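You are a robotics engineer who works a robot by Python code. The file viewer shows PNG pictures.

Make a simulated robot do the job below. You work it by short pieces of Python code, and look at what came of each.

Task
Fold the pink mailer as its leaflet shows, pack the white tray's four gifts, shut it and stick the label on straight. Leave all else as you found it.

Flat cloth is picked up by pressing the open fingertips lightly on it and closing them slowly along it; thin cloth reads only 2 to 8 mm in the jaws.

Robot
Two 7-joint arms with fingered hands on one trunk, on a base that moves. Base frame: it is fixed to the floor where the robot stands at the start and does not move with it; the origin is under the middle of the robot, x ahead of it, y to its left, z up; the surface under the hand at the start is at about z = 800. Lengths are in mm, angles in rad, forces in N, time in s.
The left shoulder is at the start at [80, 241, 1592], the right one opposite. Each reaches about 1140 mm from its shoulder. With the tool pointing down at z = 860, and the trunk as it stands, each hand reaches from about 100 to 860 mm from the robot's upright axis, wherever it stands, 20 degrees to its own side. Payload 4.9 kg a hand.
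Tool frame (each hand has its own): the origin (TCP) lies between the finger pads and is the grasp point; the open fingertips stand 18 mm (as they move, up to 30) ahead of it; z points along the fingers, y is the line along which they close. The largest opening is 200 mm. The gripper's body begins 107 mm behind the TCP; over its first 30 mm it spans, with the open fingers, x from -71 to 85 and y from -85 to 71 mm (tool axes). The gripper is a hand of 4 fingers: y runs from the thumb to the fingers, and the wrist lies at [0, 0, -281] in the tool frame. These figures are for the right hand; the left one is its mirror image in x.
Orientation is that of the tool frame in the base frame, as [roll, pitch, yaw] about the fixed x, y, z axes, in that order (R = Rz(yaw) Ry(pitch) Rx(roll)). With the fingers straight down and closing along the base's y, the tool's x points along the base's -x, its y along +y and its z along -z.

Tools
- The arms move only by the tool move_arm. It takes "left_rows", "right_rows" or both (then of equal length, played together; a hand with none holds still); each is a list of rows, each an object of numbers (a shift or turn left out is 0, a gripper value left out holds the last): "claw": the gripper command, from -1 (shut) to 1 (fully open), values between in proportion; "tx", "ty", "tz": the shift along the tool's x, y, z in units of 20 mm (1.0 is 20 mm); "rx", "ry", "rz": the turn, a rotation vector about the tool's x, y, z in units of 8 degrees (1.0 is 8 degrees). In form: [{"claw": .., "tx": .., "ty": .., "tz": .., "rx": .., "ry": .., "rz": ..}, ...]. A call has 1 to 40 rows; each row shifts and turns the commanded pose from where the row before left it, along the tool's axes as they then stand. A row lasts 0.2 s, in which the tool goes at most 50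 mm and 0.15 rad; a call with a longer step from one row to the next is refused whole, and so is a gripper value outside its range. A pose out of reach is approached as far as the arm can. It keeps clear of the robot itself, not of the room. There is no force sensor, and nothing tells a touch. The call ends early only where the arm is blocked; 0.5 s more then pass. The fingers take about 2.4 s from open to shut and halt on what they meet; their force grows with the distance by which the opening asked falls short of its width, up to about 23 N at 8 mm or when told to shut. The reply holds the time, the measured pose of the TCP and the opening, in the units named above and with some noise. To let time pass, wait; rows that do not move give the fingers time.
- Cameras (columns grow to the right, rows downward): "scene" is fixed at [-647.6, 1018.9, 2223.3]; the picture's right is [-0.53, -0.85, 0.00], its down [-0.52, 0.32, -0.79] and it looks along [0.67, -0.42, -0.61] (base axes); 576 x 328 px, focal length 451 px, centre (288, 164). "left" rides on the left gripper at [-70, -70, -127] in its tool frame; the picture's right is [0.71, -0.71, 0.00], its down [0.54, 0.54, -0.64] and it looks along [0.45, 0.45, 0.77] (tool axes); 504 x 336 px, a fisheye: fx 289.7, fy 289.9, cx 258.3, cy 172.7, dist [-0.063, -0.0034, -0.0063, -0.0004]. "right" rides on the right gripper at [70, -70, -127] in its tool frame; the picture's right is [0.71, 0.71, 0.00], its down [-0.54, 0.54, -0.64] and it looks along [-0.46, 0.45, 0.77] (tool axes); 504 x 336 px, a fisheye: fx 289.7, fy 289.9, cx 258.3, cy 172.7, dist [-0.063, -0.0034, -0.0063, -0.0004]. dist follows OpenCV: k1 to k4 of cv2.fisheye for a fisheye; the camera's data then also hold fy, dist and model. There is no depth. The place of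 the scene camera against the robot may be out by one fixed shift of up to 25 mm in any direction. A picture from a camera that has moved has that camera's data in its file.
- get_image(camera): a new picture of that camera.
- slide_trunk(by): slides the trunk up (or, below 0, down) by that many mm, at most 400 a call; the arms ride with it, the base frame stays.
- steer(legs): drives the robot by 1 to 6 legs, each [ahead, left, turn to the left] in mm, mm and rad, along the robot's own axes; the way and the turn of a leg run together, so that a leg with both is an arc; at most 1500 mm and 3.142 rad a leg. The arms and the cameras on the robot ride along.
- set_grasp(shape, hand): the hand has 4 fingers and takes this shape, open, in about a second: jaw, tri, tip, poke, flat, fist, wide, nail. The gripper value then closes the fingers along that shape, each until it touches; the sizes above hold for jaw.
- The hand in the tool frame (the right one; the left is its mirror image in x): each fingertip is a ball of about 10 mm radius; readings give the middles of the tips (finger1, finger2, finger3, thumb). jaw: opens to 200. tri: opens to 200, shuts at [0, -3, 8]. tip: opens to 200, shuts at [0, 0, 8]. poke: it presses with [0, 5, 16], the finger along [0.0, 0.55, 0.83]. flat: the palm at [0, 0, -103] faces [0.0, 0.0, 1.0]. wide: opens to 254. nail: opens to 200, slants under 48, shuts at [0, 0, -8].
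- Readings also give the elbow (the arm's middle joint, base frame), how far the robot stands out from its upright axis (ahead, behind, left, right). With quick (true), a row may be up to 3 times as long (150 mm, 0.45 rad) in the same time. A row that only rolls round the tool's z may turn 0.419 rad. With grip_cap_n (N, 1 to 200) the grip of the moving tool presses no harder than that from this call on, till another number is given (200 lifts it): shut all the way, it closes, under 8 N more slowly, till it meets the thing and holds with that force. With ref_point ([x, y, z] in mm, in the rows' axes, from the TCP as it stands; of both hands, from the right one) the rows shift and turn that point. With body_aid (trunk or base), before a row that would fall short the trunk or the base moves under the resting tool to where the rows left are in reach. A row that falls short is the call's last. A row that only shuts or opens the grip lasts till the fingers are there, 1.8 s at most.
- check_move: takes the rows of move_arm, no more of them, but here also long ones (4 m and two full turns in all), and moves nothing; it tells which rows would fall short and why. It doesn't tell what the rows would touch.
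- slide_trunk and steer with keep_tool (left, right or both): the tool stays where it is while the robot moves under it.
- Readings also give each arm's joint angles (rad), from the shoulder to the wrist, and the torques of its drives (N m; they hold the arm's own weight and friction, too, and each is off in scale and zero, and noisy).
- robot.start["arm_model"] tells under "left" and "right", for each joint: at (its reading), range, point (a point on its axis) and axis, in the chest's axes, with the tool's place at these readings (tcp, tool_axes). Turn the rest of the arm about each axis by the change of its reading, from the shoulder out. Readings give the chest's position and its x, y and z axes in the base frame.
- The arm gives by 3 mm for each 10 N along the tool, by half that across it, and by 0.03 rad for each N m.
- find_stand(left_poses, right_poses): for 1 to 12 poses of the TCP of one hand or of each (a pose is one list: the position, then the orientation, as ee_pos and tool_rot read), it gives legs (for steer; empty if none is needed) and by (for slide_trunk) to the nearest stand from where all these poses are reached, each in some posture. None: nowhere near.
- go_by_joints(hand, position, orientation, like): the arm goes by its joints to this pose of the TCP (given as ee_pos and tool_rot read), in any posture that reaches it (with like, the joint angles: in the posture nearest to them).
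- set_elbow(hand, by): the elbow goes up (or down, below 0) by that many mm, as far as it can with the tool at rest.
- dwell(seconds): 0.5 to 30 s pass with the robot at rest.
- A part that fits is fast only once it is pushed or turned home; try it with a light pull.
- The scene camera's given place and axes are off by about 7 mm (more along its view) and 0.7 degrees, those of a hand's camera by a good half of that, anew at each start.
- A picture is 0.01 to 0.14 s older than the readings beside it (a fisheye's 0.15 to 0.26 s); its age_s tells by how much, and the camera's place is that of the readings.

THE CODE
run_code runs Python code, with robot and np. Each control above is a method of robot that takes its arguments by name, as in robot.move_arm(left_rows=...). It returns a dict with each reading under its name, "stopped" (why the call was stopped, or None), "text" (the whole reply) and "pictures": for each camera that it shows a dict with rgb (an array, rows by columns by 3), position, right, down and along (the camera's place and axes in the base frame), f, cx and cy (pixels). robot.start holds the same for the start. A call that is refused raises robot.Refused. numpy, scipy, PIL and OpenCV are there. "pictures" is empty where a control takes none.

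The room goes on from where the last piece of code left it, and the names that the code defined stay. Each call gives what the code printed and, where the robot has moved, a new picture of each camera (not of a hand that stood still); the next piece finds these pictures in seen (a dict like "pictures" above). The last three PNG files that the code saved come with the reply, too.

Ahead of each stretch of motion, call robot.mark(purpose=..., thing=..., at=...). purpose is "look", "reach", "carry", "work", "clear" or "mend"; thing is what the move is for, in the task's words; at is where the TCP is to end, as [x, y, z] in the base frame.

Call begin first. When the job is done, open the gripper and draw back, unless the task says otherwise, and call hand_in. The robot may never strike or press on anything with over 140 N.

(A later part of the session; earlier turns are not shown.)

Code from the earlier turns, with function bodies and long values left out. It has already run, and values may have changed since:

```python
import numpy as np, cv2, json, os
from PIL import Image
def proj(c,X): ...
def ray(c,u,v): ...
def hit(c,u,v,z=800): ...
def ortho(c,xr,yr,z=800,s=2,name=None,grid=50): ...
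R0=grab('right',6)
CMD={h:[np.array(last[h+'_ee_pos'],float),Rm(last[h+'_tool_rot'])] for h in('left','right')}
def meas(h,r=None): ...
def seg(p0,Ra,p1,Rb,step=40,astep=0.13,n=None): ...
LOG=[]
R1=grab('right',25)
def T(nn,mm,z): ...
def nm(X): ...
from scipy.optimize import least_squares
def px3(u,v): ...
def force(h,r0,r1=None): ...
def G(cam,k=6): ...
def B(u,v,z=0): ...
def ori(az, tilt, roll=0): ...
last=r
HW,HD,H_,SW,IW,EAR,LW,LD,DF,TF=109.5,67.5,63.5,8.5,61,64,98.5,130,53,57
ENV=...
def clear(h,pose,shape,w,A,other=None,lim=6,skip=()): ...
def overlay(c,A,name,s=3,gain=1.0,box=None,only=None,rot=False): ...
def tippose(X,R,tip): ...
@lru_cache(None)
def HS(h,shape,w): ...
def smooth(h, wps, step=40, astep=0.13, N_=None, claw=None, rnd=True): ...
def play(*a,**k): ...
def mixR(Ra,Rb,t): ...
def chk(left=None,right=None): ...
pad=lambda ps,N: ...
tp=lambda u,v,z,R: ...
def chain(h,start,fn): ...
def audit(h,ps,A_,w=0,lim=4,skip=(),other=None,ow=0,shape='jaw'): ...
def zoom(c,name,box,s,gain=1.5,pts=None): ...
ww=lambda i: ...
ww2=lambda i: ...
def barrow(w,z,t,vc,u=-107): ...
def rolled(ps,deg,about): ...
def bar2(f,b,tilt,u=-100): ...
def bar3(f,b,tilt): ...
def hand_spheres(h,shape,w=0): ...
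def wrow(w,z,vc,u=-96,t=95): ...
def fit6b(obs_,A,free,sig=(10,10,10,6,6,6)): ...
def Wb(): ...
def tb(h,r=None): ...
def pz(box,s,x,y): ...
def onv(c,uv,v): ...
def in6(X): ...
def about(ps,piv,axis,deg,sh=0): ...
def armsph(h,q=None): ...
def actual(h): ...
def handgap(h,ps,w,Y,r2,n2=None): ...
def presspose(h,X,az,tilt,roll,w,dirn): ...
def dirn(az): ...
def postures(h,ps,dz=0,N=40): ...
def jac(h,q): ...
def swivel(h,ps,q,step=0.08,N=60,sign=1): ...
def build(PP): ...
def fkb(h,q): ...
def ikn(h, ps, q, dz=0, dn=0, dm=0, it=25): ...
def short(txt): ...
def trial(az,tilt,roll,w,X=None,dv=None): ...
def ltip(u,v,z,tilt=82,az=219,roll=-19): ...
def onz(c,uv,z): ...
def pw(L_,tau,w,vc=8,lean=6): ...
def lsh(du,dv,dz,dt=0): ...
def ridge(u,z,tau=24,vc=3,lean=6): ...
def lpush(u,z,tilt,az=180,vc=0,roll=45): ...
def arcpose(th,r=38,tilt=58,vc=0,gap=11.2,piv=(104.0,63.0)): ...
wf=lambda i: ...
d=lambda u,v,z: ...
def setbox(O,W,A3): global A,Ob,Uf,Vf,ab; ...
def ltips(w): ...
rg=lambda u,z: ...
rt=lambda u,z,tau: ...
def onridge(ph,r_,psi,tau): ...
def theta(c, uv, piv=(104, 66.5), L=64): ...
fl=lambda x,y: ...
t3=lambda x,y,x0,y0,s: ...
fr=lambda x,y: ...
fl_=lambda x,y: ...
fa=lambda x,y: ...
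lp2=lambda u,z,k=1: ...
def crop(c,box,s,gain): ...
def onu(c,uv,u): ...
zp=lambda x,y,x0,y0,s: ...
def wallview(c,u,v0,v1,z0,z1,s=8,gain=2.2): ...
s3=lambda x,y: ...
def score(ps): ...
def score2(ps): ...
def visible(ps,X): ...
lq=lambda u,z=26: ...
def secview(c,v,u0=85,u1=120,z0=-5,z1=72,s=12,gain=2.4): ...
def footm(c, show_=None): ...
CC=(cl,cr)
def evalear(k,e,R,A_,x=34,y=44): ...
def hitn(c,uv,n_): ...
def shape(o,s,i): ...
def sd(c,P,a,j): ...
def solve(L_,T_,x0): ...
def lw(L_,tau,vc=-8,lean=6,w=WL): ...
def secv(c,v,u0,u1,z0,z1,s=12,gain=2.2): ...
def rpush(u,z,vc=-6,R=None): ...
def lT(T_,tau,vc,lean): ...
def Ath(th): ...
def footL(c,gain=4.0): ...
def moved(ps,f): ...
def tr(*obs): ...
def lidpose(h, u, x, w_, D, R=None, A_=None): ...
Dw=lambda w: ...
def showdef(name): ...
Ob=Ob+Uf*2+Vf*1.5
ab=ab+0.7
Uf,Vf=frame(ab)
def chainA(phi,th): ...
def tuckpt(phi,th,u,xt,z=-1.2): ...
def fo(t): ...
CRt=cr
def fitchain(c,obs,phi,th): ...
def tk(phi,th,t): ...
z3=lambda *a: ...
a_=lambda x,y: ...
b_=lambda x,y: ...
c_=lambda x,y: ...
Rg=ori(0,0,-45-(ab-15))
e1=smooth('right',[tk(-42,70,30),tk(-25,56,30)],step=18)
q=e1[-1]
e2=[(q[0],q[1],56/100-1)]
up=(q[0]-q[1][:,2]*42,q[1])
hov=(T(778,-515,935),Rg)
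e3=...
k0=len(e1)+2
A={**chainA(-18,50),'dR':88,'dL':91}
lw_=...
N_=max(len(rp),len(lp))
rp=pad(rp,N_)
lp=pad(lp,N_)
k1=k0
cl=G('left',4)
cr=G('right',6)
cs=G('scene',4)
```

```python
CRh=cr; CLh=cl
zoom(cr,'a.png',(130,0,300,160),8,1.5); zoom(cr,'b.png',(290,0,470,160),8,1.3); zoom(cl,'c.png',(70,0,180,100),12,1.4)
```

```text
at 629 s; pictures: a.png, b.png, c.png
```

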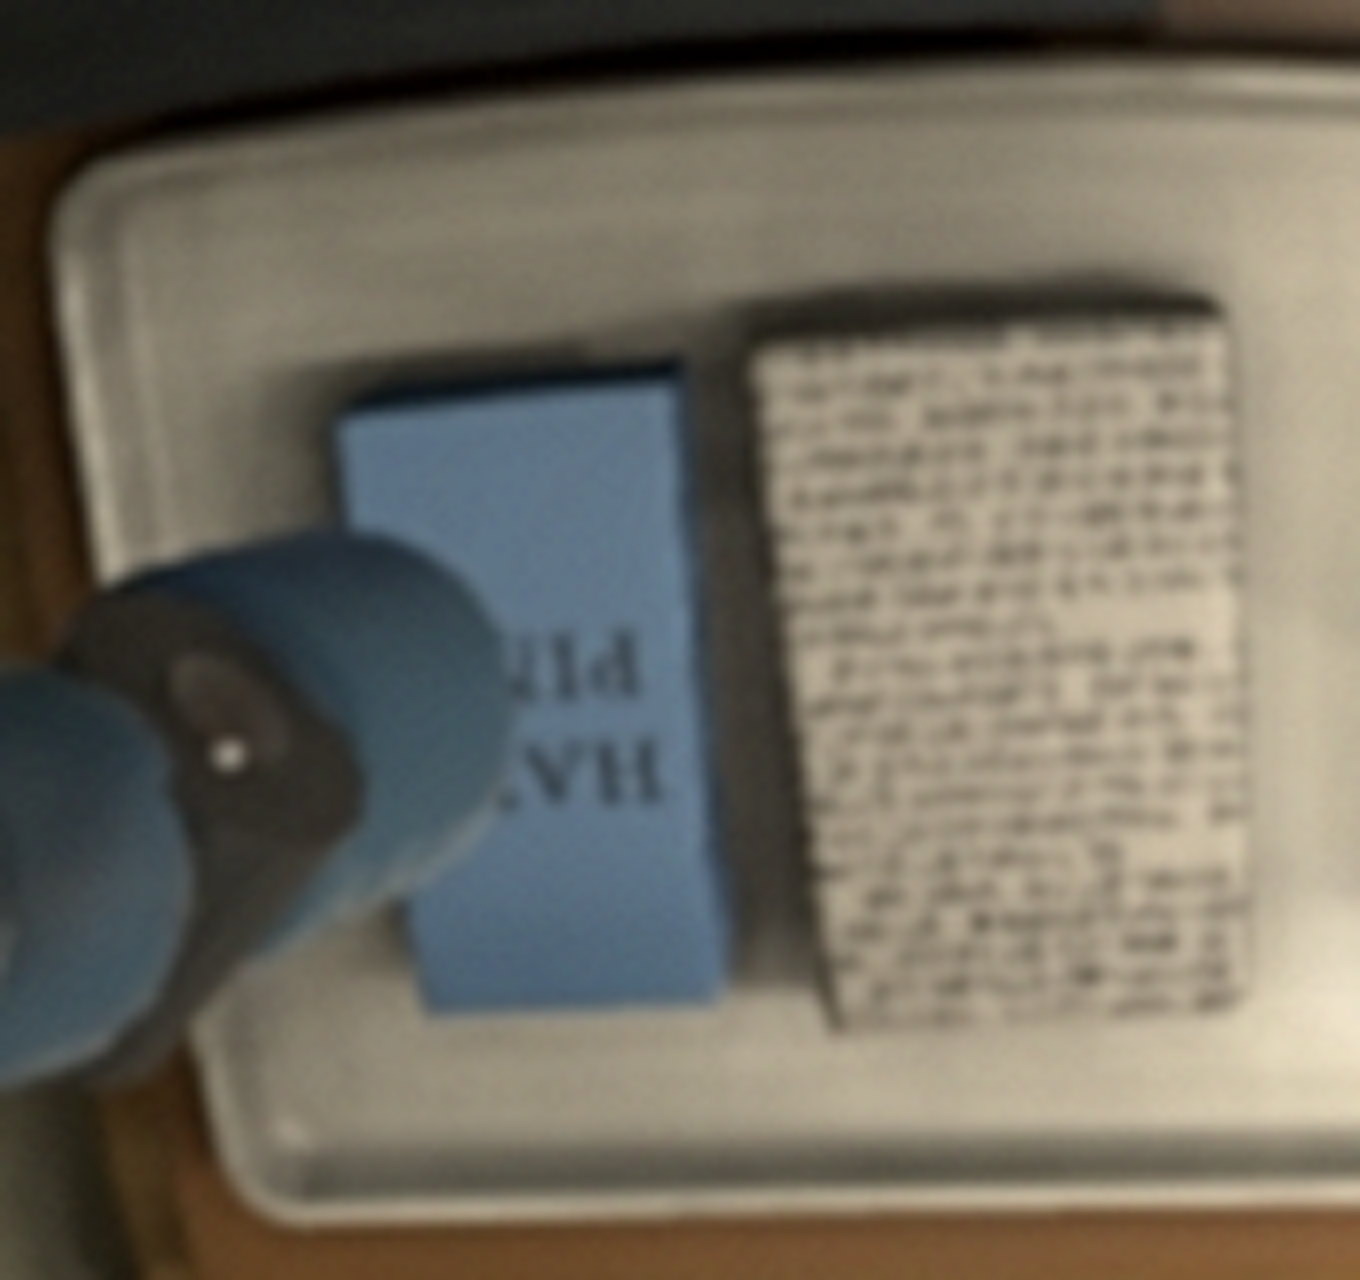

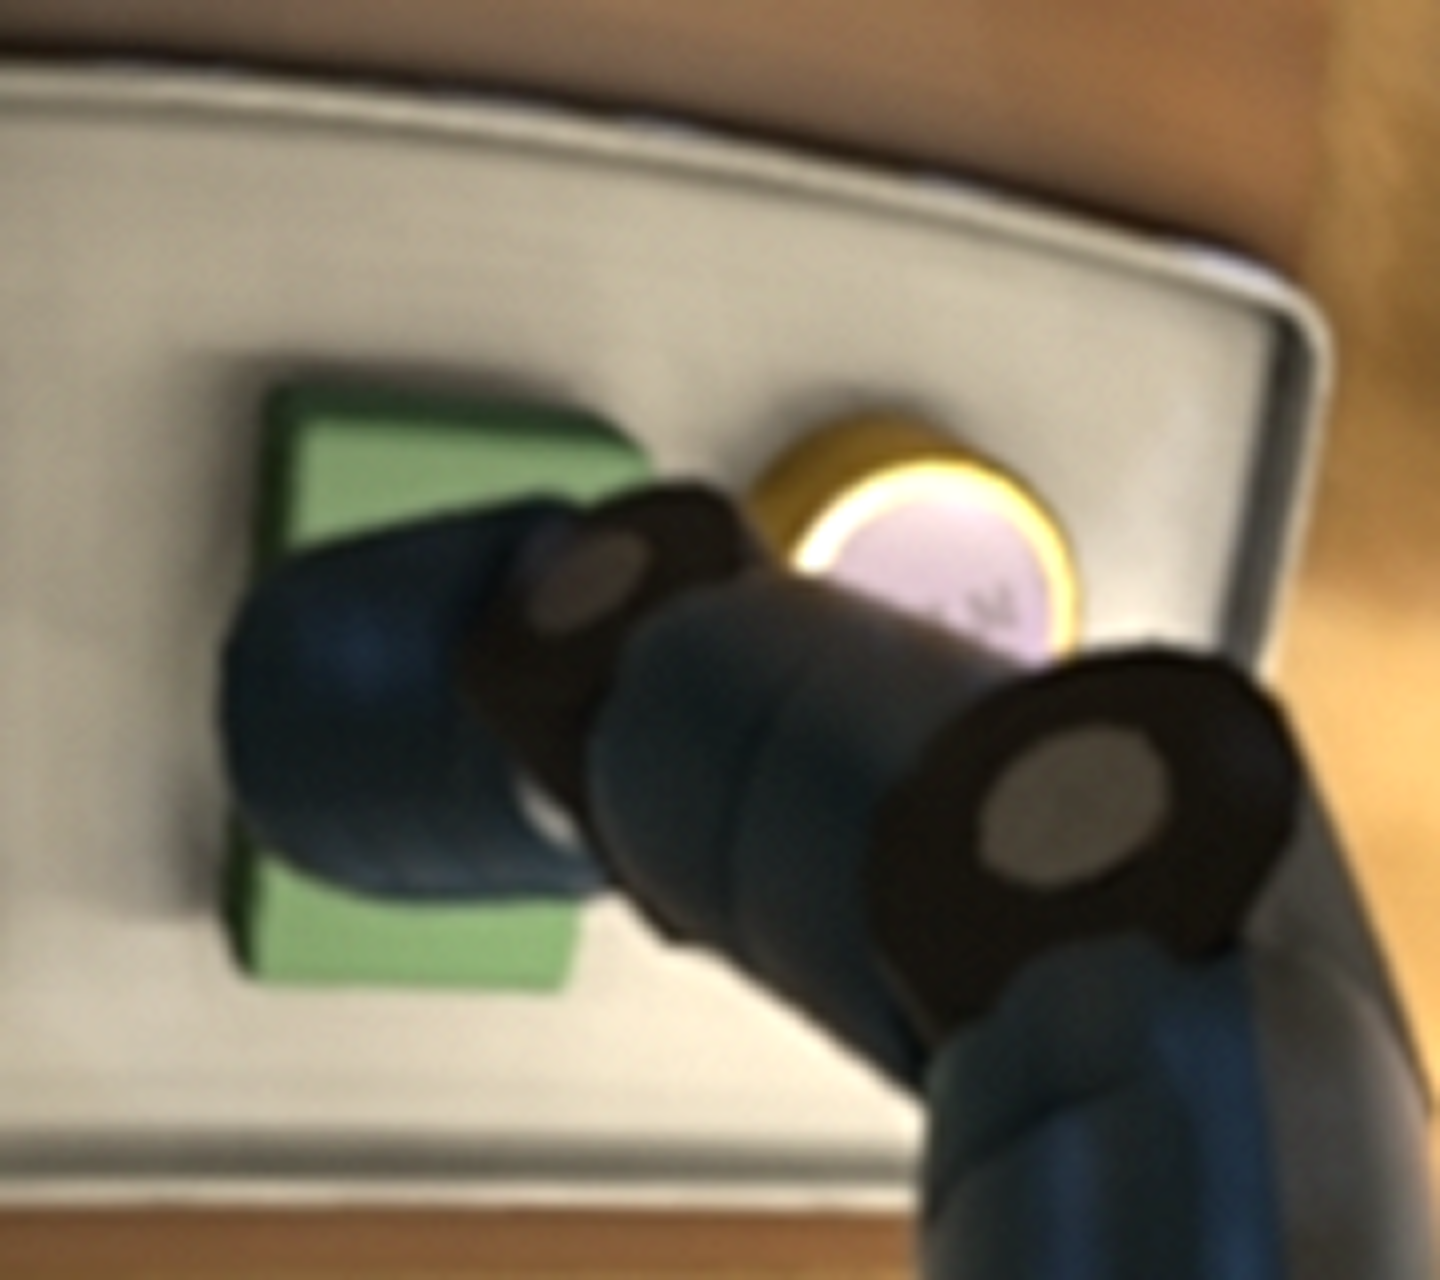

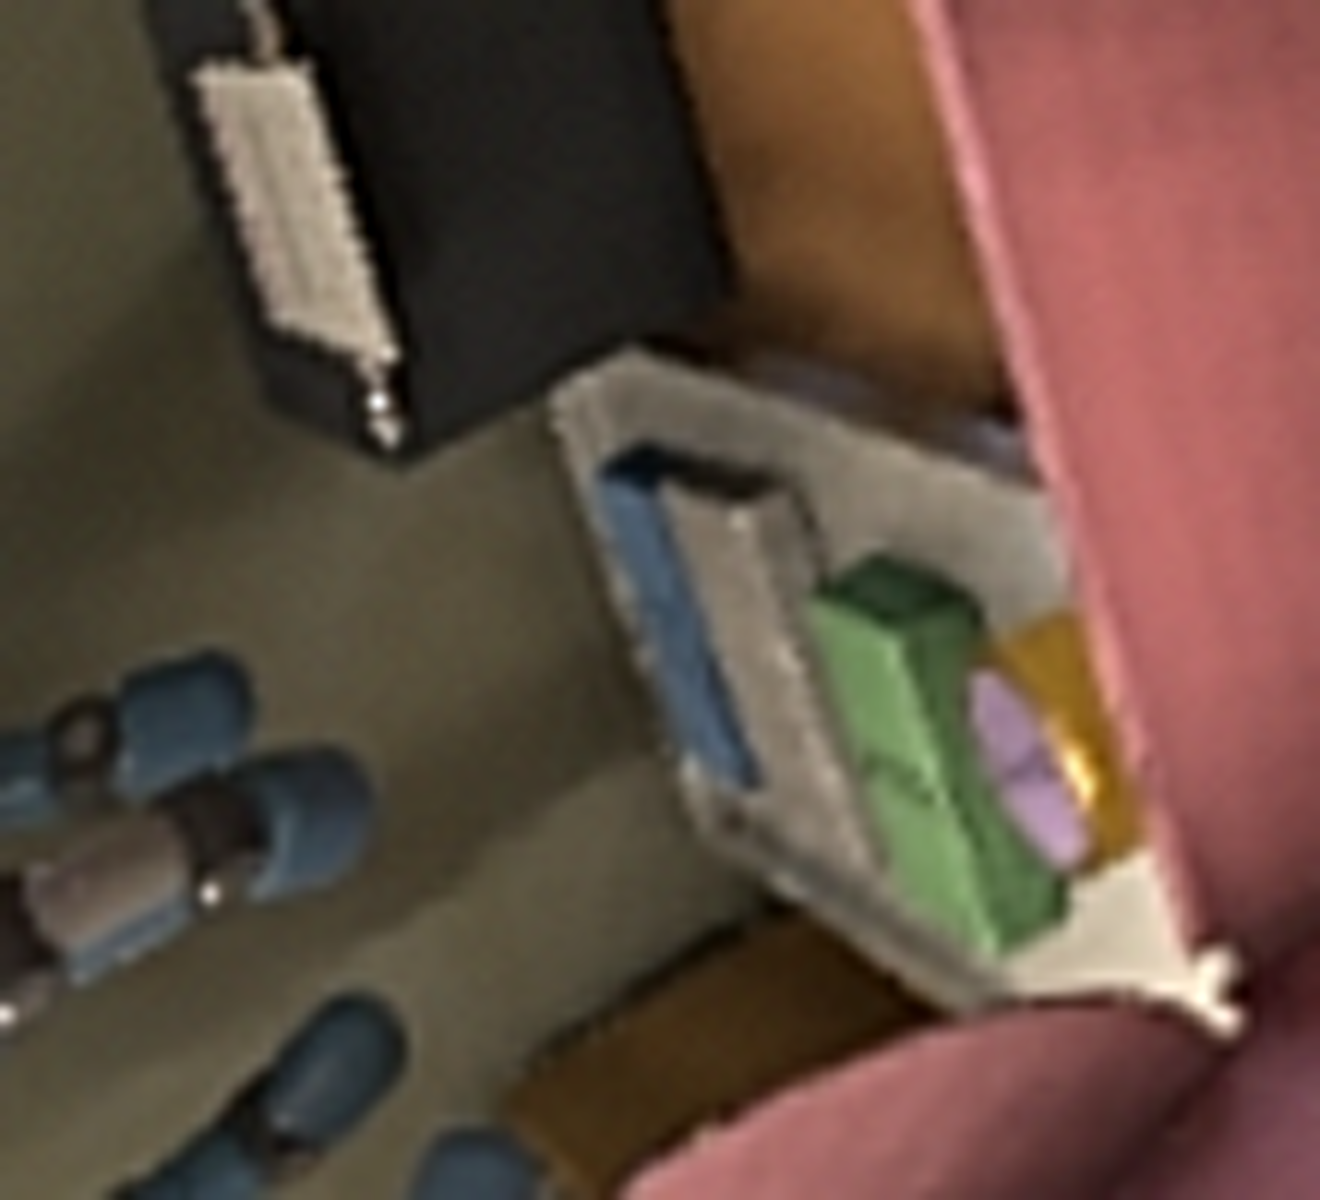

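```python
h1=lambda x,y:(CRh,z3(x,y,130,0,8)); h2=lambda x,y:(CRh,z3(x,y,290,0,8)); l1=lambda x,y:(CLh,z3(x,y,70,0,12))
pts={'blueFR':[h1(335,422),l1(597,475),b_(62,572),c_(510,305)],'blueFL':[h1(672,382),l1(655,490),b_(152,505),c_(560,365)],'blueBL':[h1(718,1003),l1(740,790),b_(290,755)],'blueBR':[h1(428,1018),b_(205,790)],
'greyFR':[h1(750,347),l1(665,485),b_(165,490),c_(575,375)],'greyFL':[h1(1222,315),l1(745,508),b_(305,412),c_(660,455)],'greyBL':[h1(1243,1015),b_(495,700),l1(870,870)],'greyFLb':[h1(1215,298),l1(795,485),b_(328,375),c_(718,445)],
'soapFR':[h2(300,412),l1(812,600),b_(447,408)],'soapFL':[h2(650,460),l1(895,628),b_(615,345)],'soapBL':[h2(565,995),l1(997,955),b_(755,622)],'soapBR':[h2(255,980),b_(592,672)],'soapFRb':[h2(272,385),l1(878,555)],'soapFLb':[h2(590,412),l1(982,600),b_(640,292)],
'balm':[h2(935,605),l1(1028,768),b_(838,368)],'trayBR':[h1(255,1225),l1(700,835),b_(200,885)],'trayFR':[h1(55,170),l1(548,395)]}
for k,v in pts.items(): print(k,*tr(*v))
for z in (824,828):
    print(z,{k:nm(hit(CRh,*px3(*v[0][1]),z))[:2].round(1).tolist() for k,v in pts.items()},nm(hit(CRh,*zp(835,1035,130,0,8),z))[:2].round(1))
print([nm(hit(CRh,*zp(x,y,130,0,8),820))[:2].round(1) for x,y in [(700,75),(1300,65),(700,1205),(60,300)]],[nm(hit(CRh,*zp(x,y,290,0,8),820))[:2].round(1) for x,y in [(900,185),(1320,400)]])
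cc=dict(CRh); 
im=ortho({**CRh,'rgb':np.clip(CRh['rgb']*1.5,0,255).astype(np.uint8)},(760,960),(-420,-80),z=826,s=4,name='a.png',grid=0)
```

```text
blueFR [ 739.4 -579.7  830.3] [1.  1.4 2.2 1.2]
blueFL [ 737.1 -544.2  828.8] [1.1 1.5 3.  1.2]
blueBL [ 809.3 -543.2  831.7] [1.1 1.9 2.8]
blueBR [ 814.  -579.9  826.1] [0.6 0.6]
greyFR [ 734.5 -536.3  828.8] [0.9 1.3 2.1 1.1]
greyFL [ 730.7 -489.7  827.9] [0.4 1.5 1.4 0.5]
greyBL [ 812.5 -483.6  828.3] [1.4 2.9 1.7]
greyFLb [ 731.1 -489.7  817.9] [0.2 1.5 1.8 0.2]
soapFR [ 739.2 -452.6  831.9] [1.1 2.5 1.6]
soapFL [ 738.1 -413.4  831.4] [1.4 1.3 2. ]
soapBL [ 804.7 -412.3  832.2] [1.6 1.8 3.1]
soapBR [ 805.9 -451.1  831.3] [0.7 0.7]
soapFRb [ 739.3 -453.2  818.7] [0.5 0.5]
soapFLb [ 739.  -415.1  815.7] [0.3 2.6 2.3]
balm [ 753.  -373.   831.1] [1.4 1.9 0.5]
trayBR [ 842.7 -605.8  827.7] [1.2 2.3 3.1]
trayFR [ 715.5 -606.3  830.1] [9.7 9.7]
824 {'blueFR': [740.6, -582.5], 'blueFL': [738.9, -545.9], 'blueBL': [814.8, -545.0], 'blueBR': [815.9, -580.5], 'greyFR': [735.3, -537.6], 'greyFL': [731.9, -489.6], 'greyBL': [816.6, -483.5], 'greyFLb': [730.0, -490.4], 'soapFR': [740.4, -451.3], 'soapFL': [741.4, -410.5], 'soapBL': [811.1, -409.0], 'soapBR': [810.9, -448.9], 'soapFRb': [737.6, -454.6], 'soapFLb': [736.7, -418.5], 'balm': [753.9, -369.6], 'trayBR': [846.0, -608.5], 'trayFR': [706.9, -611.8]} [ 819.4 -531.4]
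828 {'blueFR': [739.5, -581.3], 'blueFL': [737.8, -545.3], 'blueBL': [812.5, -544.5], 'blueBR': [813.6, -579.3], 'greyFR': [734.3, -537.2], 'greyFL': [731.0, -490.0], 'greyBL': [814.2, -484.0], 'greyFLb': [729.1, -490.7], 'soapFR': [739.3, -452.4], 'soapFL': [740.3, -412.2], 'soapBL': [808.9, -410.7], 'soapBR': [808.6, -450.0], 'soapFRb': [736.5, -455.6], 'soapFLb': [735.7, -420.1], 'balm': [752.6, -372.0], 'trayBR': [843.1, -606.8], 'trayFR': [706.5, -610.1]} [ 817.  -531.1]
[array([ 705.4, -542.4]), array([ 704.3, -482.2]), array([ 846.7, -549.9]), array([ 723. , -614.6])] [array([ 703.3, -381.6]), array([ 715.5, -311.7])]
at 629 s; pictures: a.png
```

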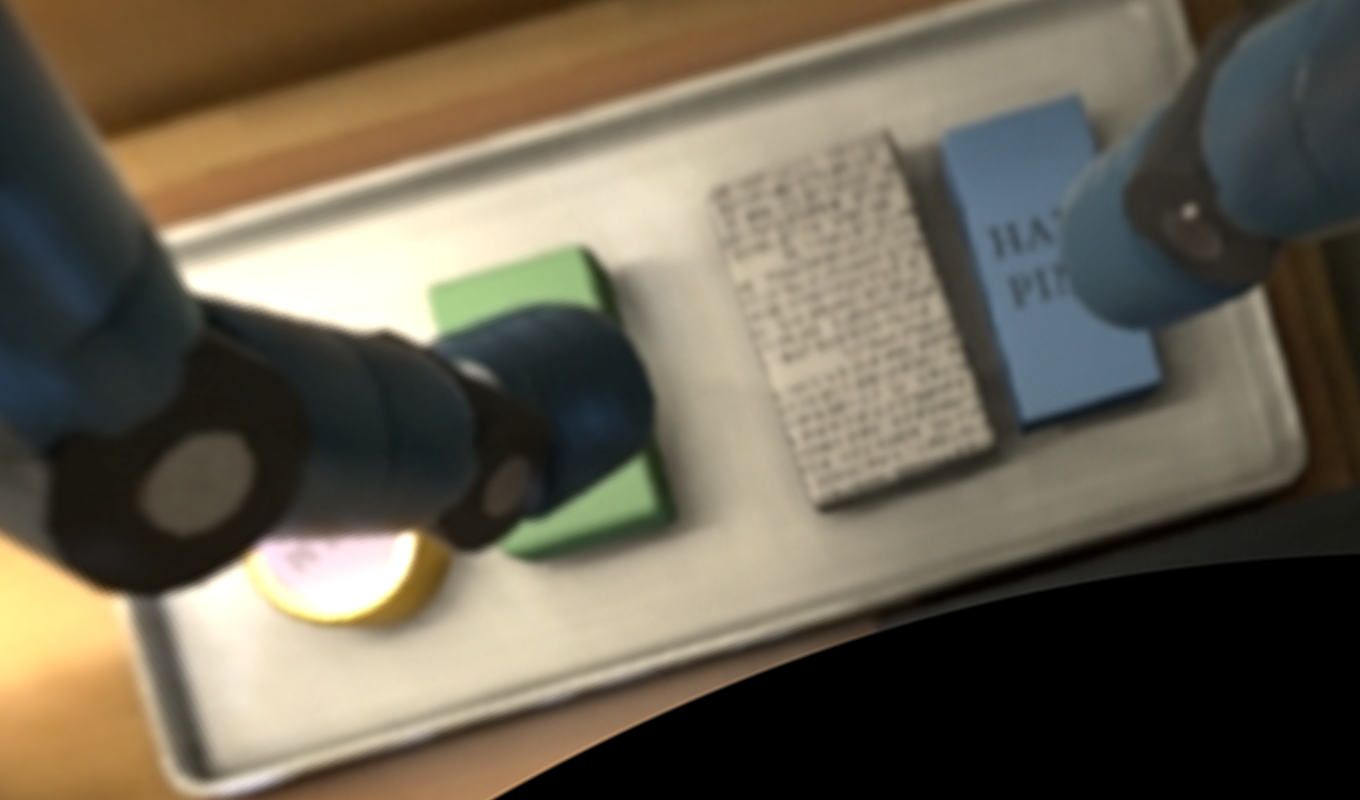

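```python
print(np.round(last['right_fingertips'],1))
seenw={}
for r in LOG:
    for h in ('right',):
        if h+'_fingertips' in r:
            t=np.array(r[h+'_fingertips']); rr=np.hypot(t[:,0],t[:,1])
            if rr.std()<0.7: seenw[round(rr.mean()/3)*3]=t[:,2].round(1).tolist()
print(sorted(seenw.items()))
for w in (40,52,64,76,90):
    P,names=HS('right','jaw',w); print(w,P[names.index('f2tip')].round(1),P[[i for i,x in enumerate(names) if x.startswith('f2')]][:,1].max().round())
print([nm(hit(CRh,*zp(x,y,290,0,8),831))[:2].round(1) for x,y in [(792,572),(850,488),(935,457),(1030,490),(1080,590),(1070,655)]])
pp=np.array([nm(hit(CRh,*zp(x,y,290,0,8),831))[:2] for x,y in [(792,572),(850,488),(935,457),(1030,490),(1080,590),(1070,655)]])
s=least_squares(lambda x:np.hypot(*(pp-x[:2]).T)-x[2],[753,-373,19]); print(s.x.round(1))
O,W,A3=fit6b([(CLh,('base',HW,HD),(612,180)),(CLh,('lid',98.5,0),(518,255)),(CLh,('B',-106,0),(973,352)),(CLh,('F',106,63.5),(828,32)),(CLh,('lid',98.5,130),(352,478)),(CLh,('dR',-103,53),(305,375)),(CLh,('tuck',87,52),(275,520)),(CLh,('lid',-98.5,130),(557,735))],chainA(-25,45),['lid','tuck'],sig=(2,2,1,.1,.1,1))
A={**A,'lid':round(A3['lid']),'tuck':round(A3['tuck'])}
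Rb=ori(0,0,-45)
for nme,u,v,z,w in [('soap',-36,0,11.5,76),('grey',27,0,11,90),('blue',27,0,22,72),('balm',-36,0,27,52)]:
    print(nme,clear('right',tp(u,v,z,Rb),'jaw',w,A,lim=14,skip=('base','table'),other=('left',meas('left'),'jaw',0)))
```

```text
[[ 56.8  -0.1   8. ]
 [  0.5  57.5   8.1]
 [-58.3   0.2   7.9]
 [  0.5 -58.    7.7]]
[(9, [8.6, 10.7, 9.1, 9.4]), (12, [5.7, 6.6, 6.4, 5.2]), (15, [-0.1, 0.5, 0.3, -0.1]), (18, [-0.2, -0.9, -0.3, -1.7]), (33, [8.0, 7.4, 8.7, 7.9]), (36, [7.8, 7.9, 8.6, 7.5]), (39, [7.6, 8.5, 7.7, 7.8]), (45, [6.1, 5.8, 6.5, 6.8]), (57, [8.0, 8.1, 7.9, 7.7]), (60, [7.8, 7.9, 8.3, 7.5]), (108, [7.8, 7.6, 8.6, 7.9]), (111, [8.8, 8.8, 7.9, 9.0])]
40 [ 0. 30.  8. 10.] 67.0
52 [ 0. 36.  8. 10.] 72.0
64 [ 0. 42.  8. 10.] 76.0
76 [ 0. 48.  8. 10.] 79.0
90 [ 0. 55.  8. 10.] 83.0
[array([ 750.4, -393.8]), array([ 739.2, -388.2]), array([ 733.5, -377.7]), array([ 735.1, -363.7]), array([ 746.4, -353.4]), array([ 755. , -352.7])]
[ 753.6 -373.2   20.8]
d [ 1.3  3.2 -0.9  0.   0.1  0.2] {'lid': -17.5, 'tuck': 38.9} rms 3.4 [-0.2, 0.7, 1.6, -0.2, -4.2, 0.6, -3.2, -2.3, 0.1, -4.7, 1.2, -1.9, -4.3, 1.3, 7.6, 6.6]
soap [('dL', 'f2p', -5), ('iL', 'f1m', -3), ('iL', 'f2m', -3), ('sL', 'f2m', -2), ('sL', 'f1p', -2), ('sL', 'f2p', -2), ('sL', 'f1m', -2), ('iL', 'f2p', -1), ('iL', 'f1p', -1), ('dL', 'f2m', 4), ('eFL', 'f1m', 5), ('eBL', 'f2m', 5), ('F', 'f1p', 6), ('F', 'thp', 6), ('eFL', 'f1p', 6), ('B', 'f3p', 6), ('B', 'f2p', 6), ('eBL', 'f2p', 6), ('lid', 'f3p', 6), ('lid', 'f2p', 6), ('F', 'thm', 7), ('F', 'f1m', 7), ('B', 'f3m', 7), ('B', 'f2m', 7), ('lid', 'f3m', 7), ('lid', 'f2m', 7), ('oL', 'f1p', 7), ('oL', 'f2p', 7), ('oL', 'f2m', 8), ('oL', 'f1m', 8), ('dL', 'palm', 9), ('iL', 'f2d', 9), ('iL', 'f1d', 9)]
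grey [('dR', 'f3p', 1), ('iR', 'thm', 3), ('iR', 'f3m', 3), ('F', 'thm', 4), ('F', 'thp', 4), ('F', 'f1m', 4), ('F', 'f1p', 4), ('B', 'f2p', 4), ('B', 'f3p', 4), ('B', 'f3m', 4), ('B', 'f2m', 4), ('lid', 'f3p', 4), ('lid', 'f2p', 4), ('lid', 'f3m', 4), ('lid', 'f2m', 4), ('sR', 'thm', 4), ('sR', 'f3p', 4), ('sR', 'thp', 4), ('sR', 'f3m', 4), ('iR', 'thp', 4), ('iR', 'f3p', 4), ('dR', 'f3m', 6), ('eFR', 'thm', 11), ('eBR', 'f3m', 11), ('F', 'f1d', 12), ('F', 'thd', 12), ('eFR', 'thp', 12), ('B', 'f2d', 12), ('B', 'f3d', 12), ('eBR', 'f3p', 12), ('oR', 'thm', 13), ('oR', 'f3p', 13), ('oR', 'thp', 13), ('oR', 'f3m', 13), ('iR', 'thd', 14), ('iR', 'f3d', 14)]
blue [('dR', 'f3p', 4), ('dR', 'f3m', 9), ('iR', 'thm', 9), ('iR', 'f3m', 9), ('F', 'thm', 10), ('F', 'f1m', 10), ('B', 'f3m', 10), ('B', 'f2m', 10), ('lid', 'f3m', 10), ('lid', 'f2m', 10), ('sR', 'thm', 10), ('sR', 'f3m', 10), ('lid', 'f3p', 11), ('lid', 'f2p', 11), ('F', 'f1p', 13), ('F', 'thp', 13), ('B', 'f3p', 13), ('B', 'f2p', 13), ('sR', 'f3p', 13), ('sR', 'thp', 13), ('iR', 'f3p', 13), ('iR', 'thp', 13)]
balm [('dL', 'f2p', 0), ('dL', 'f2m', 7), ('iL', 'f2m', 7), ('iL', 'f1m', 7), ('sL', 'f2m', 8), ('sL', 'f1m', 8), ('dL', 'palm', 12), ('sL', 'f1p', 12), ('sL', 'f2p', 12), ('iL', 'f1p', 13), ('iL', 'f2p', 13)]
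at 629 s; pictures: none, as the robot has not moved
```

```python
def tgrip(n_,m_,z,yaw=0):
    R=ori(0,0,-45-(ab-15)+yaw); return tippose(T(n_,m_,z),R,[0,0,8])
GI={'balm':(753.6,-373.2,0),'soap':(772.5,-432,1.2),'grey':(774,-510.6,4.2),'blue':(776,-562.5,1)}
g=tgrip(753.6,-373.2,852)
ps=smooth('right',[tgrip(760,-410,900),g],step=25,claw=54/100-1)
print(len(ps),short(chk(right=ps)))
robot.mark(purpose='reach',thing='balm tin in the white tray',at=tgrip(753.6,-373.2,826.5)[0].tolist())
play(right=ps)
cr=G('right',4)
def ring(c,P,name,box=(100,0,420,260),s=4,gain=1.4):
    im=crop(c,box,s,gain)
    for q in (proj(c,np.array(P))-box[:2]+.5)*s-.5: cv2.circle(im,(int(q[0]),int(q[1])),1,(255,0,0),-1)
    Image.fromarray(im).save(name)
def rect(n_,m_,yaw,L,W,z):
    a=np.radians(yaw); e1=np.array([np.cos(a),np.sin(a)]); e2=np.array([-e1[1],e1[0]]); C=[np.array([n_,m_])+e1*x*L/2+e2*y*W/2 for x,y in[(-1,-1),(-1,1),(1,1),(1,-1),(-1,-1)]]
    return [T(*(C[i]+(C[i+1]-C[i])*t),z) for i in range(4) for t in np.linspace(0,1,16)]
circ=lambda n_,m_,r,z:[T(n_+r*np.cos(a),m_+r*np.sin(a),z) for a in np.linspace(0,6.28,48)]
ring(cr,circ(753.6,-373.2,20.8,831)+rect(*GI['soap'],67.5,39.5,832),'a.png')
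tipsT=lambda h='right':np.array([nm(x) for x in meas(h)[0]+np.array(last[h+'_fingertips'])@meas(h)[1].T]).round(1)
print(tipsT())
```

```text
7 every row is in reach
  >> right joints allow a turn about the tool's z of: [3.84, -2.793]
left [609.  186.7 935.3] err [0.9 0.8 1.3] [ 0.3 -0.2 -0.2] w 0.0 jaw q [ 0.04  0.02  0.06  1.99  0.83 -1.72 -0.61]
right [ 826.2 -164.3  859.1] err [ 1.7  1.1 -0.9] [-0.   0.1  0. ] w 53.7 jaw q [ 0.74  0.6  -0.97  1.48  0.49 -1.81 -0.52]
t 631.6 stopped None
[[ 729.6 -347.2  850.6]
 [ 781.5 -346.4  850.6]
 [ 781.4 -398.4  851.7]
 [ 728.5 -398.4  851.4]]
at 632 s; pictures: scene, right, a.png
```

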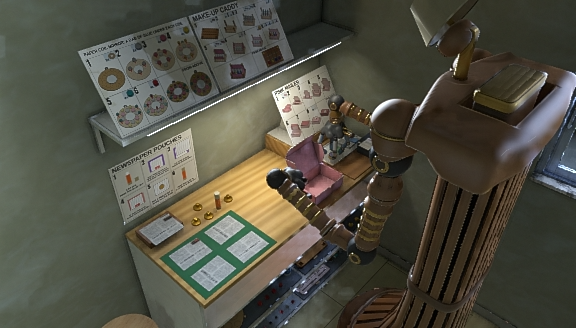

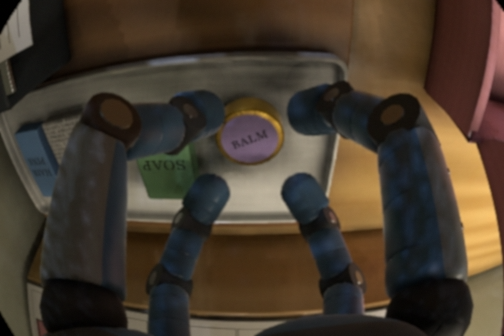

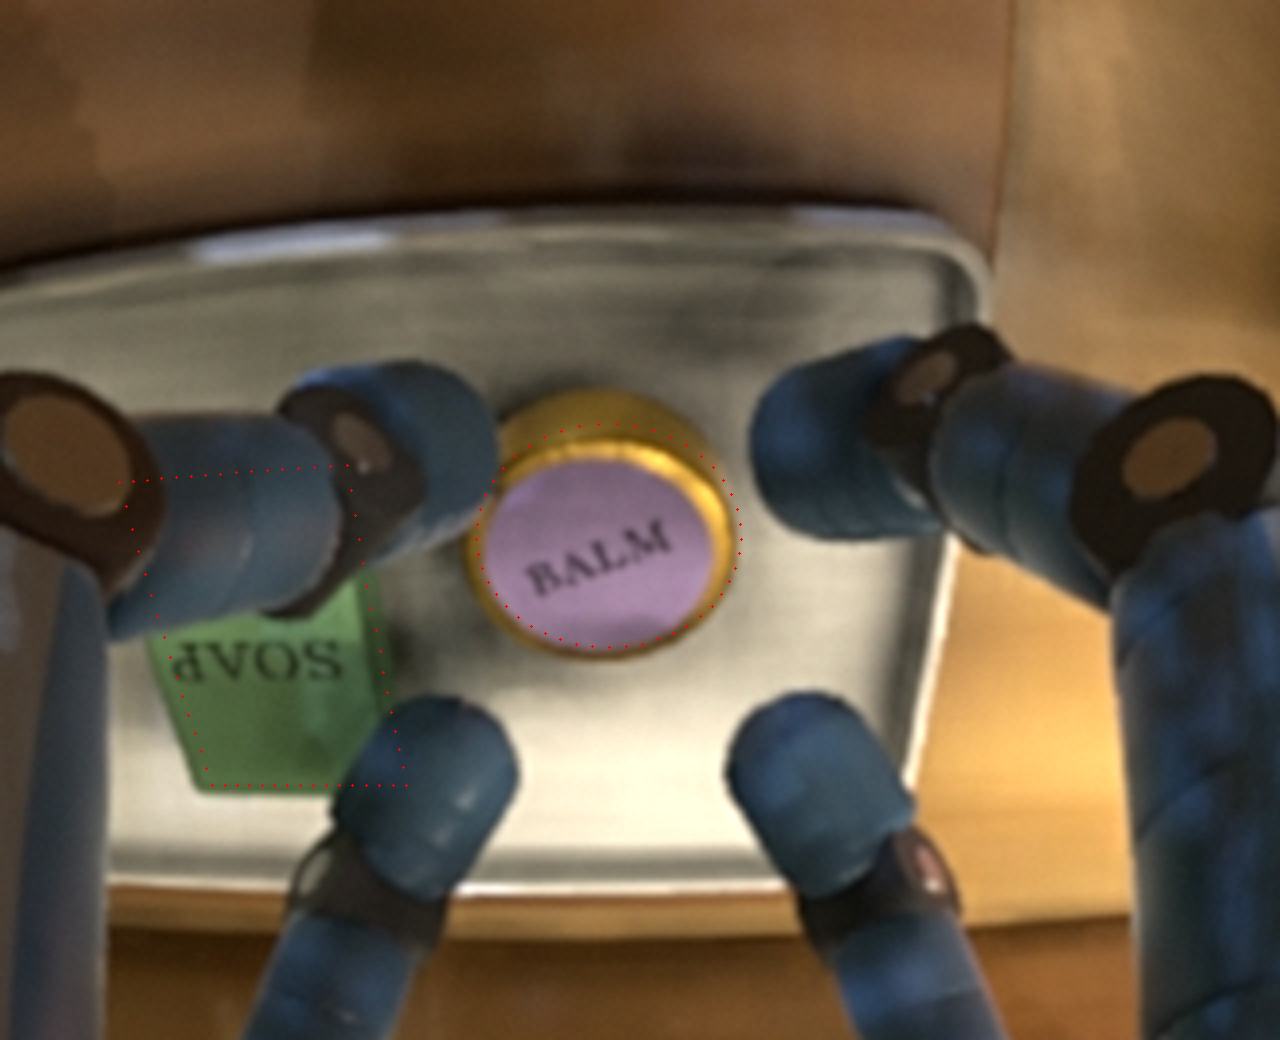

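```python
CRb=cr; r_=lambda x,y:(CRb,z3(x,y,100,0,4))
print('soapBR',*tr(r_(198,795),h2(255,980)),'balm',*tr(r_(600,552),h2(935,605)),*tr(r_(600,552),l1(1028,768)))
# fit a cylinder to top and bottom outlines in both right views
top=[(CRb,zp(x,y,100,0,4)) for x,y in [(466,545),(500,618),(600,660),(700,615),(737,540),(690,462),(600,437),(520,460)]]+[(CRh,zp(x,y,290,0,8)) for x,y in [(792,572),(850,488),(935,457),(1030,490),(1080,590),(1070,655)]]
bot=[(CRb,zp(x,y,100,0,4)) for x,y in [(530,410),(600,390),(670,410)]]+[(CRh,zp(x,y,290,0,8)) for x,y in [(770,475),(820,430),(885,415)]]
def res(x): return [np.hypot(*(nm(hit(c,*uv,x[3]))[:2]-x[:2]))-x[2] for c,uv in top]+[np.hypot(*(nm(hit(c,*uv,x[4]))[:2]-x[:2]))-x[2] for c,uv in bot]
s=least_squares(res,[753,-373,20,831,816]); print(s.x.round(1),s.fun.round(1))
```

```text
soapBR [ 803.8 -452.2  837.1] [0.4 0.4] balm [ 751.8 -375.   834.4] [1.3 1.3] [ 755.3 -374.5  831.4] [0.1 0.1]
[ 755.1 -374.    21.3  831.   816. ] [ 0.5  0.3  0.7 -1.2 -0.2 -0.6 -1.1 -0.8 -0.9  0.   0.7  1.3  1.1  0.1
 -0.  -0.2 -0.9 -0.4  0.6  1. ]
at 632 s; pictures: none, as the robot has not moved
```

```python
g=tgrip(754,-374.6,827.5)
ps=seg(*CMD['right'],*g,n=3)+[(g[0],g[1],30/100-1)]
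rR2=last
play(right=ps,grip_cap_n=12)
print(tipsT(),force('right',rR2))
cr=G('right',3); ring(cr,circ(755,-374,21.3,831),'a.png')
```

```text
>> right joints allow a turn about the tool's z of: [3.84, -2.793]
left [609.1 186.7 935.3] err [1.  0.8 1.3] [ 0.3 -0.2 -0.2] w 0.0 jaw q [ 0.04  0.02  0.06  1.99  0.83 -1.72 -0.61]
right [ 825.9 -164.6  833.5] err [ 0.6  2.1 -2. ] [-0.   0.1  0. ] w 35.9 jaw q [ 0.74  0.58 -0.98  1.44  0.48 -1.76 -0.54]
t 633.8 stopped None
[[ 735.3 -353.3  825.2]
 [ 775.3 -352.3  824.3]
 [ 775.9 -393.   825.1]
 [ 735.5 -391.6  825.4]] [ 1.2  0.3 -0.1]
at 634 s; pictures: scene, right, a.png
```

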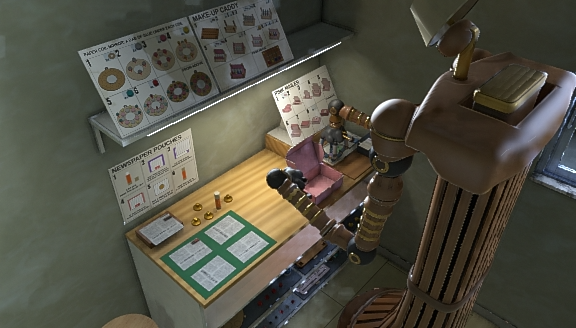

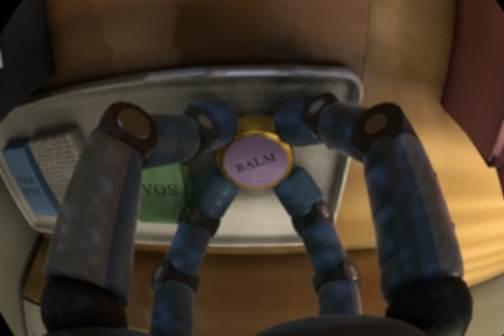

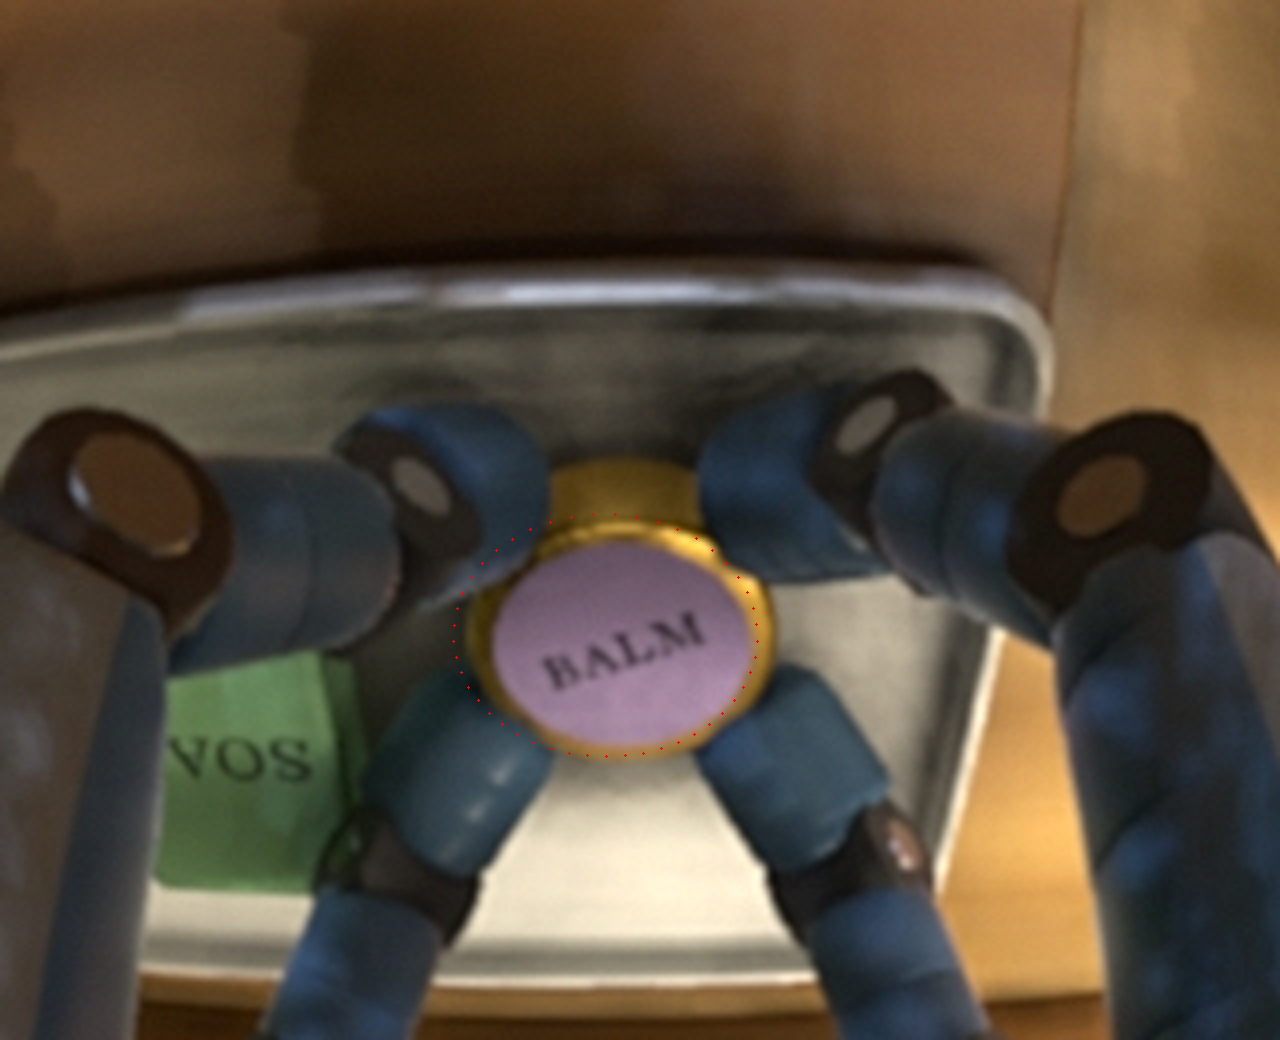

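```python
def onn(c,uv,n_):
    o=nm(c['position']); r=nm(c['position']+ray(c,*uv))-o; return (o+r*(n_-o[0])/r[0]).round(1)
cen=tipsT().mean(0); print(cen)
for r in (19,20.5): print(r,onn(cr,zp(622,458,100,0,4),cen[0]-r),onn(cr,zp(622,522,100,0,4),cen[0]-r-.7),onn(cr,zp(622,762,100,0,4),cen[0]+r+.7))
for z in (829,831,833): print(z,nm(hit(cr,*zp(467,635,100,0,4),z)).round(1),nm(hit(cr,*zp(777,630,100,0,4),z)).round(1),nm(hit(cr,*zp(622,642,100,0,4),z)).round(1))
Ob=Ob+Uf*0.7+Vf*1
def bgrip(u,v,z,yaw=0): return tippose(B(u,v,z),ori(0,0,-45+yaw),[0,0,8])
g=CMD['right']
wps=[(g[0]+[0,0,30],g[1]),tgrip(705,-320,895),bgrip(85,-2,105),bgrip(0,-4,100),bgrip(-31,-3,70)]
ps=smooth('right',wps,step=30)
audit('right',ps,A,36,lim=12,skip=('tray',),other=[meas('left')],ow=0)
for z in (50,30,12): print(z,clear('right',bgrip(-32,-2,z),'jaw',50,A,lim=10,skip=('base','table'),other=('left',meas('left'),'jaw',0))[:5])
print(short(chk(right=ps)))
```

```text
[ 755.5  -372.55  825.  ]
19 [ 736.5 -371.6  831.4] [ 735.8 -371.6  832.5] [ 775.2 -371.6  840.7]
20.5 [ 735.  -371.6  833.8] [ 734.3 -371.6  834.9] [ 776.7 -371.6  839.2]
829 [ 754.7 -393.7  829. ] [ 753.8 -349.8  829. ] [ 756.  -371.7  829. ]
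831 [ 753.1 -393.3  831. ] [ 752.3 -350.1  831. ] [ 754.5 -371.7  831. ]
833 [ 751.6 -393.   833. ] [ 750.8 -350.4  833. ] [ 752.9 -371.7  833. ]
   right 4 [157.  30. 106.] [('dR', 'f2p', -3), ('dR', 'f2m', 1)]
   right 5 [131.  15. 110.] [('dR', 'f2m', -10), ('dR', 'f2d', -7), ('dR', 'f2p', 1)]
   right 7 [ 76.  -3. 113.] [('dR', 'f3m', 6), ('dR', 'f3p', 10), ('dR', 'f3d', 11)]
   right 8 [ 45.  -5. 112.] [('dR', 'f3p', 3), ('dR', 'f3m', 7)]
   right 11 [-31.  -3.  78.] [('dL', 'f2p', 8)]
50 [('dL', 'f2p', 3), ('dL', 'f2m', 8)]
30 [('dL', 'f2p', 4)]
12 [('iL', 'f1p', 5), ('iL', 'f2p', 5), ('sL', 'f1p', 6), ('sL', 'f2p', 6), ('iL', 'f2m', 7)]
every row is in reach
at 634 s; pictures: scene
```

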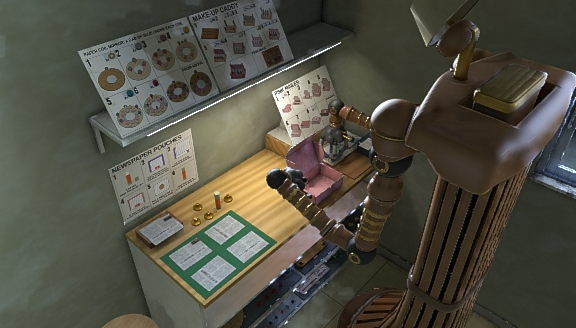

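```python
def onn(c,uv,n_):
    o=nm(c['position']); r=nm(c['position']+300*ray(c,*uv))-o; return (o+r*(n_-o[0])/r[0]).round(1)
for r in (20,21.5): print(r,onn(cr,zp(622,458,100,0,4),cen[0]-r),onn(cr,zp(622,522,100,0,4),cen[0]-21.7),onn(cr,zp(622,762,100,0,4),cen[0]+21.7))
wps=[(g[0]+[0,0,28],g[1]),bgrip(205,45,85),bgrip(150,-14,100),bgrip(80,-22,102),bgrip(0,-12,92),bgrip(-29,-6,62)]
ps=smooth('right',wps,step=32)
audit('right',ps,A,36,lim=12,skip=('tray',),other=[meas('left')],ow=0)
print(len(ps),short(chk(right=ps)))
```

```text
20 [ 735.5 -371.7  812.2] [ 733.8 -371.6  832.8] [ 777.2 -371.7  831.2]
21.5 [ 734.  -371.7  814.9] [ 733.8 -371.6  832.8] [ 777.2 -371.7  831.2]
   right 4 [168.  -0. 105.] [('dR', 'f2p', 8), ('dR', 'f2m', 12)]
   right 5 [145. -16. 108.] [('dR', 'f2p', 9), ('dR', 'f2m', 10)]
   right 11 [-29.  -6.  70.] [('dL', 'f2p', 11)]
12 every row is in reach
at 634 s; pictures: scene
```

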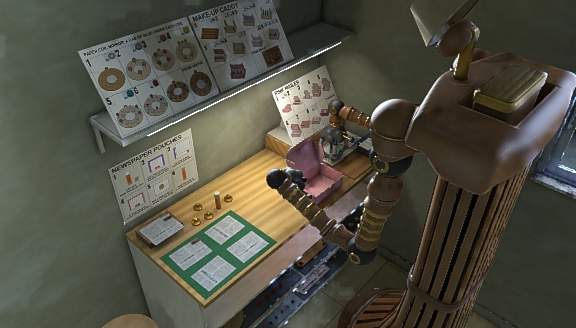

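```python
robot.mark(purpose='carry',thing='balm tin into the mailer',at=bgrip(-31,-3,11.5)[0].tolist())
play(right=ps)
print(tb('right'))
cr=G('right',4); cl=G('left',4)
overlay(cr,A,'a.png',3,1.4); overlay(cl,A,'b.png',3,1.5,box=(0,0,400,260))
```

```text
>> right joints allow a turn about the tool's z of: [3.316, -3.491]
left [608.2 186.  934.4] err [0.1 0.1 0.4] [ 0.1 -0.2 -0.1] w 0.0 jaw q [ 0.04  0.02  0.06  1.99  0.83 -1.72 -0.61]
right [647.5  64.4 871.9] err [-2.8 -0.3 -1.1] [-0.1  0.2 -0.1] w 35.3 jaw q [ 0.6   0.72 -1.47  1.75  0.74 -1.77  0.21]
t 636.8 stopped None
[[-48.9 -28.7  60.6]
 [-49.9  11.3  59.6]
 [ -9.   12.1  59.7]
 [-10.6 -28.5  60.9]]
at 637 s; pictures: scene, right, a.png, b.png
```

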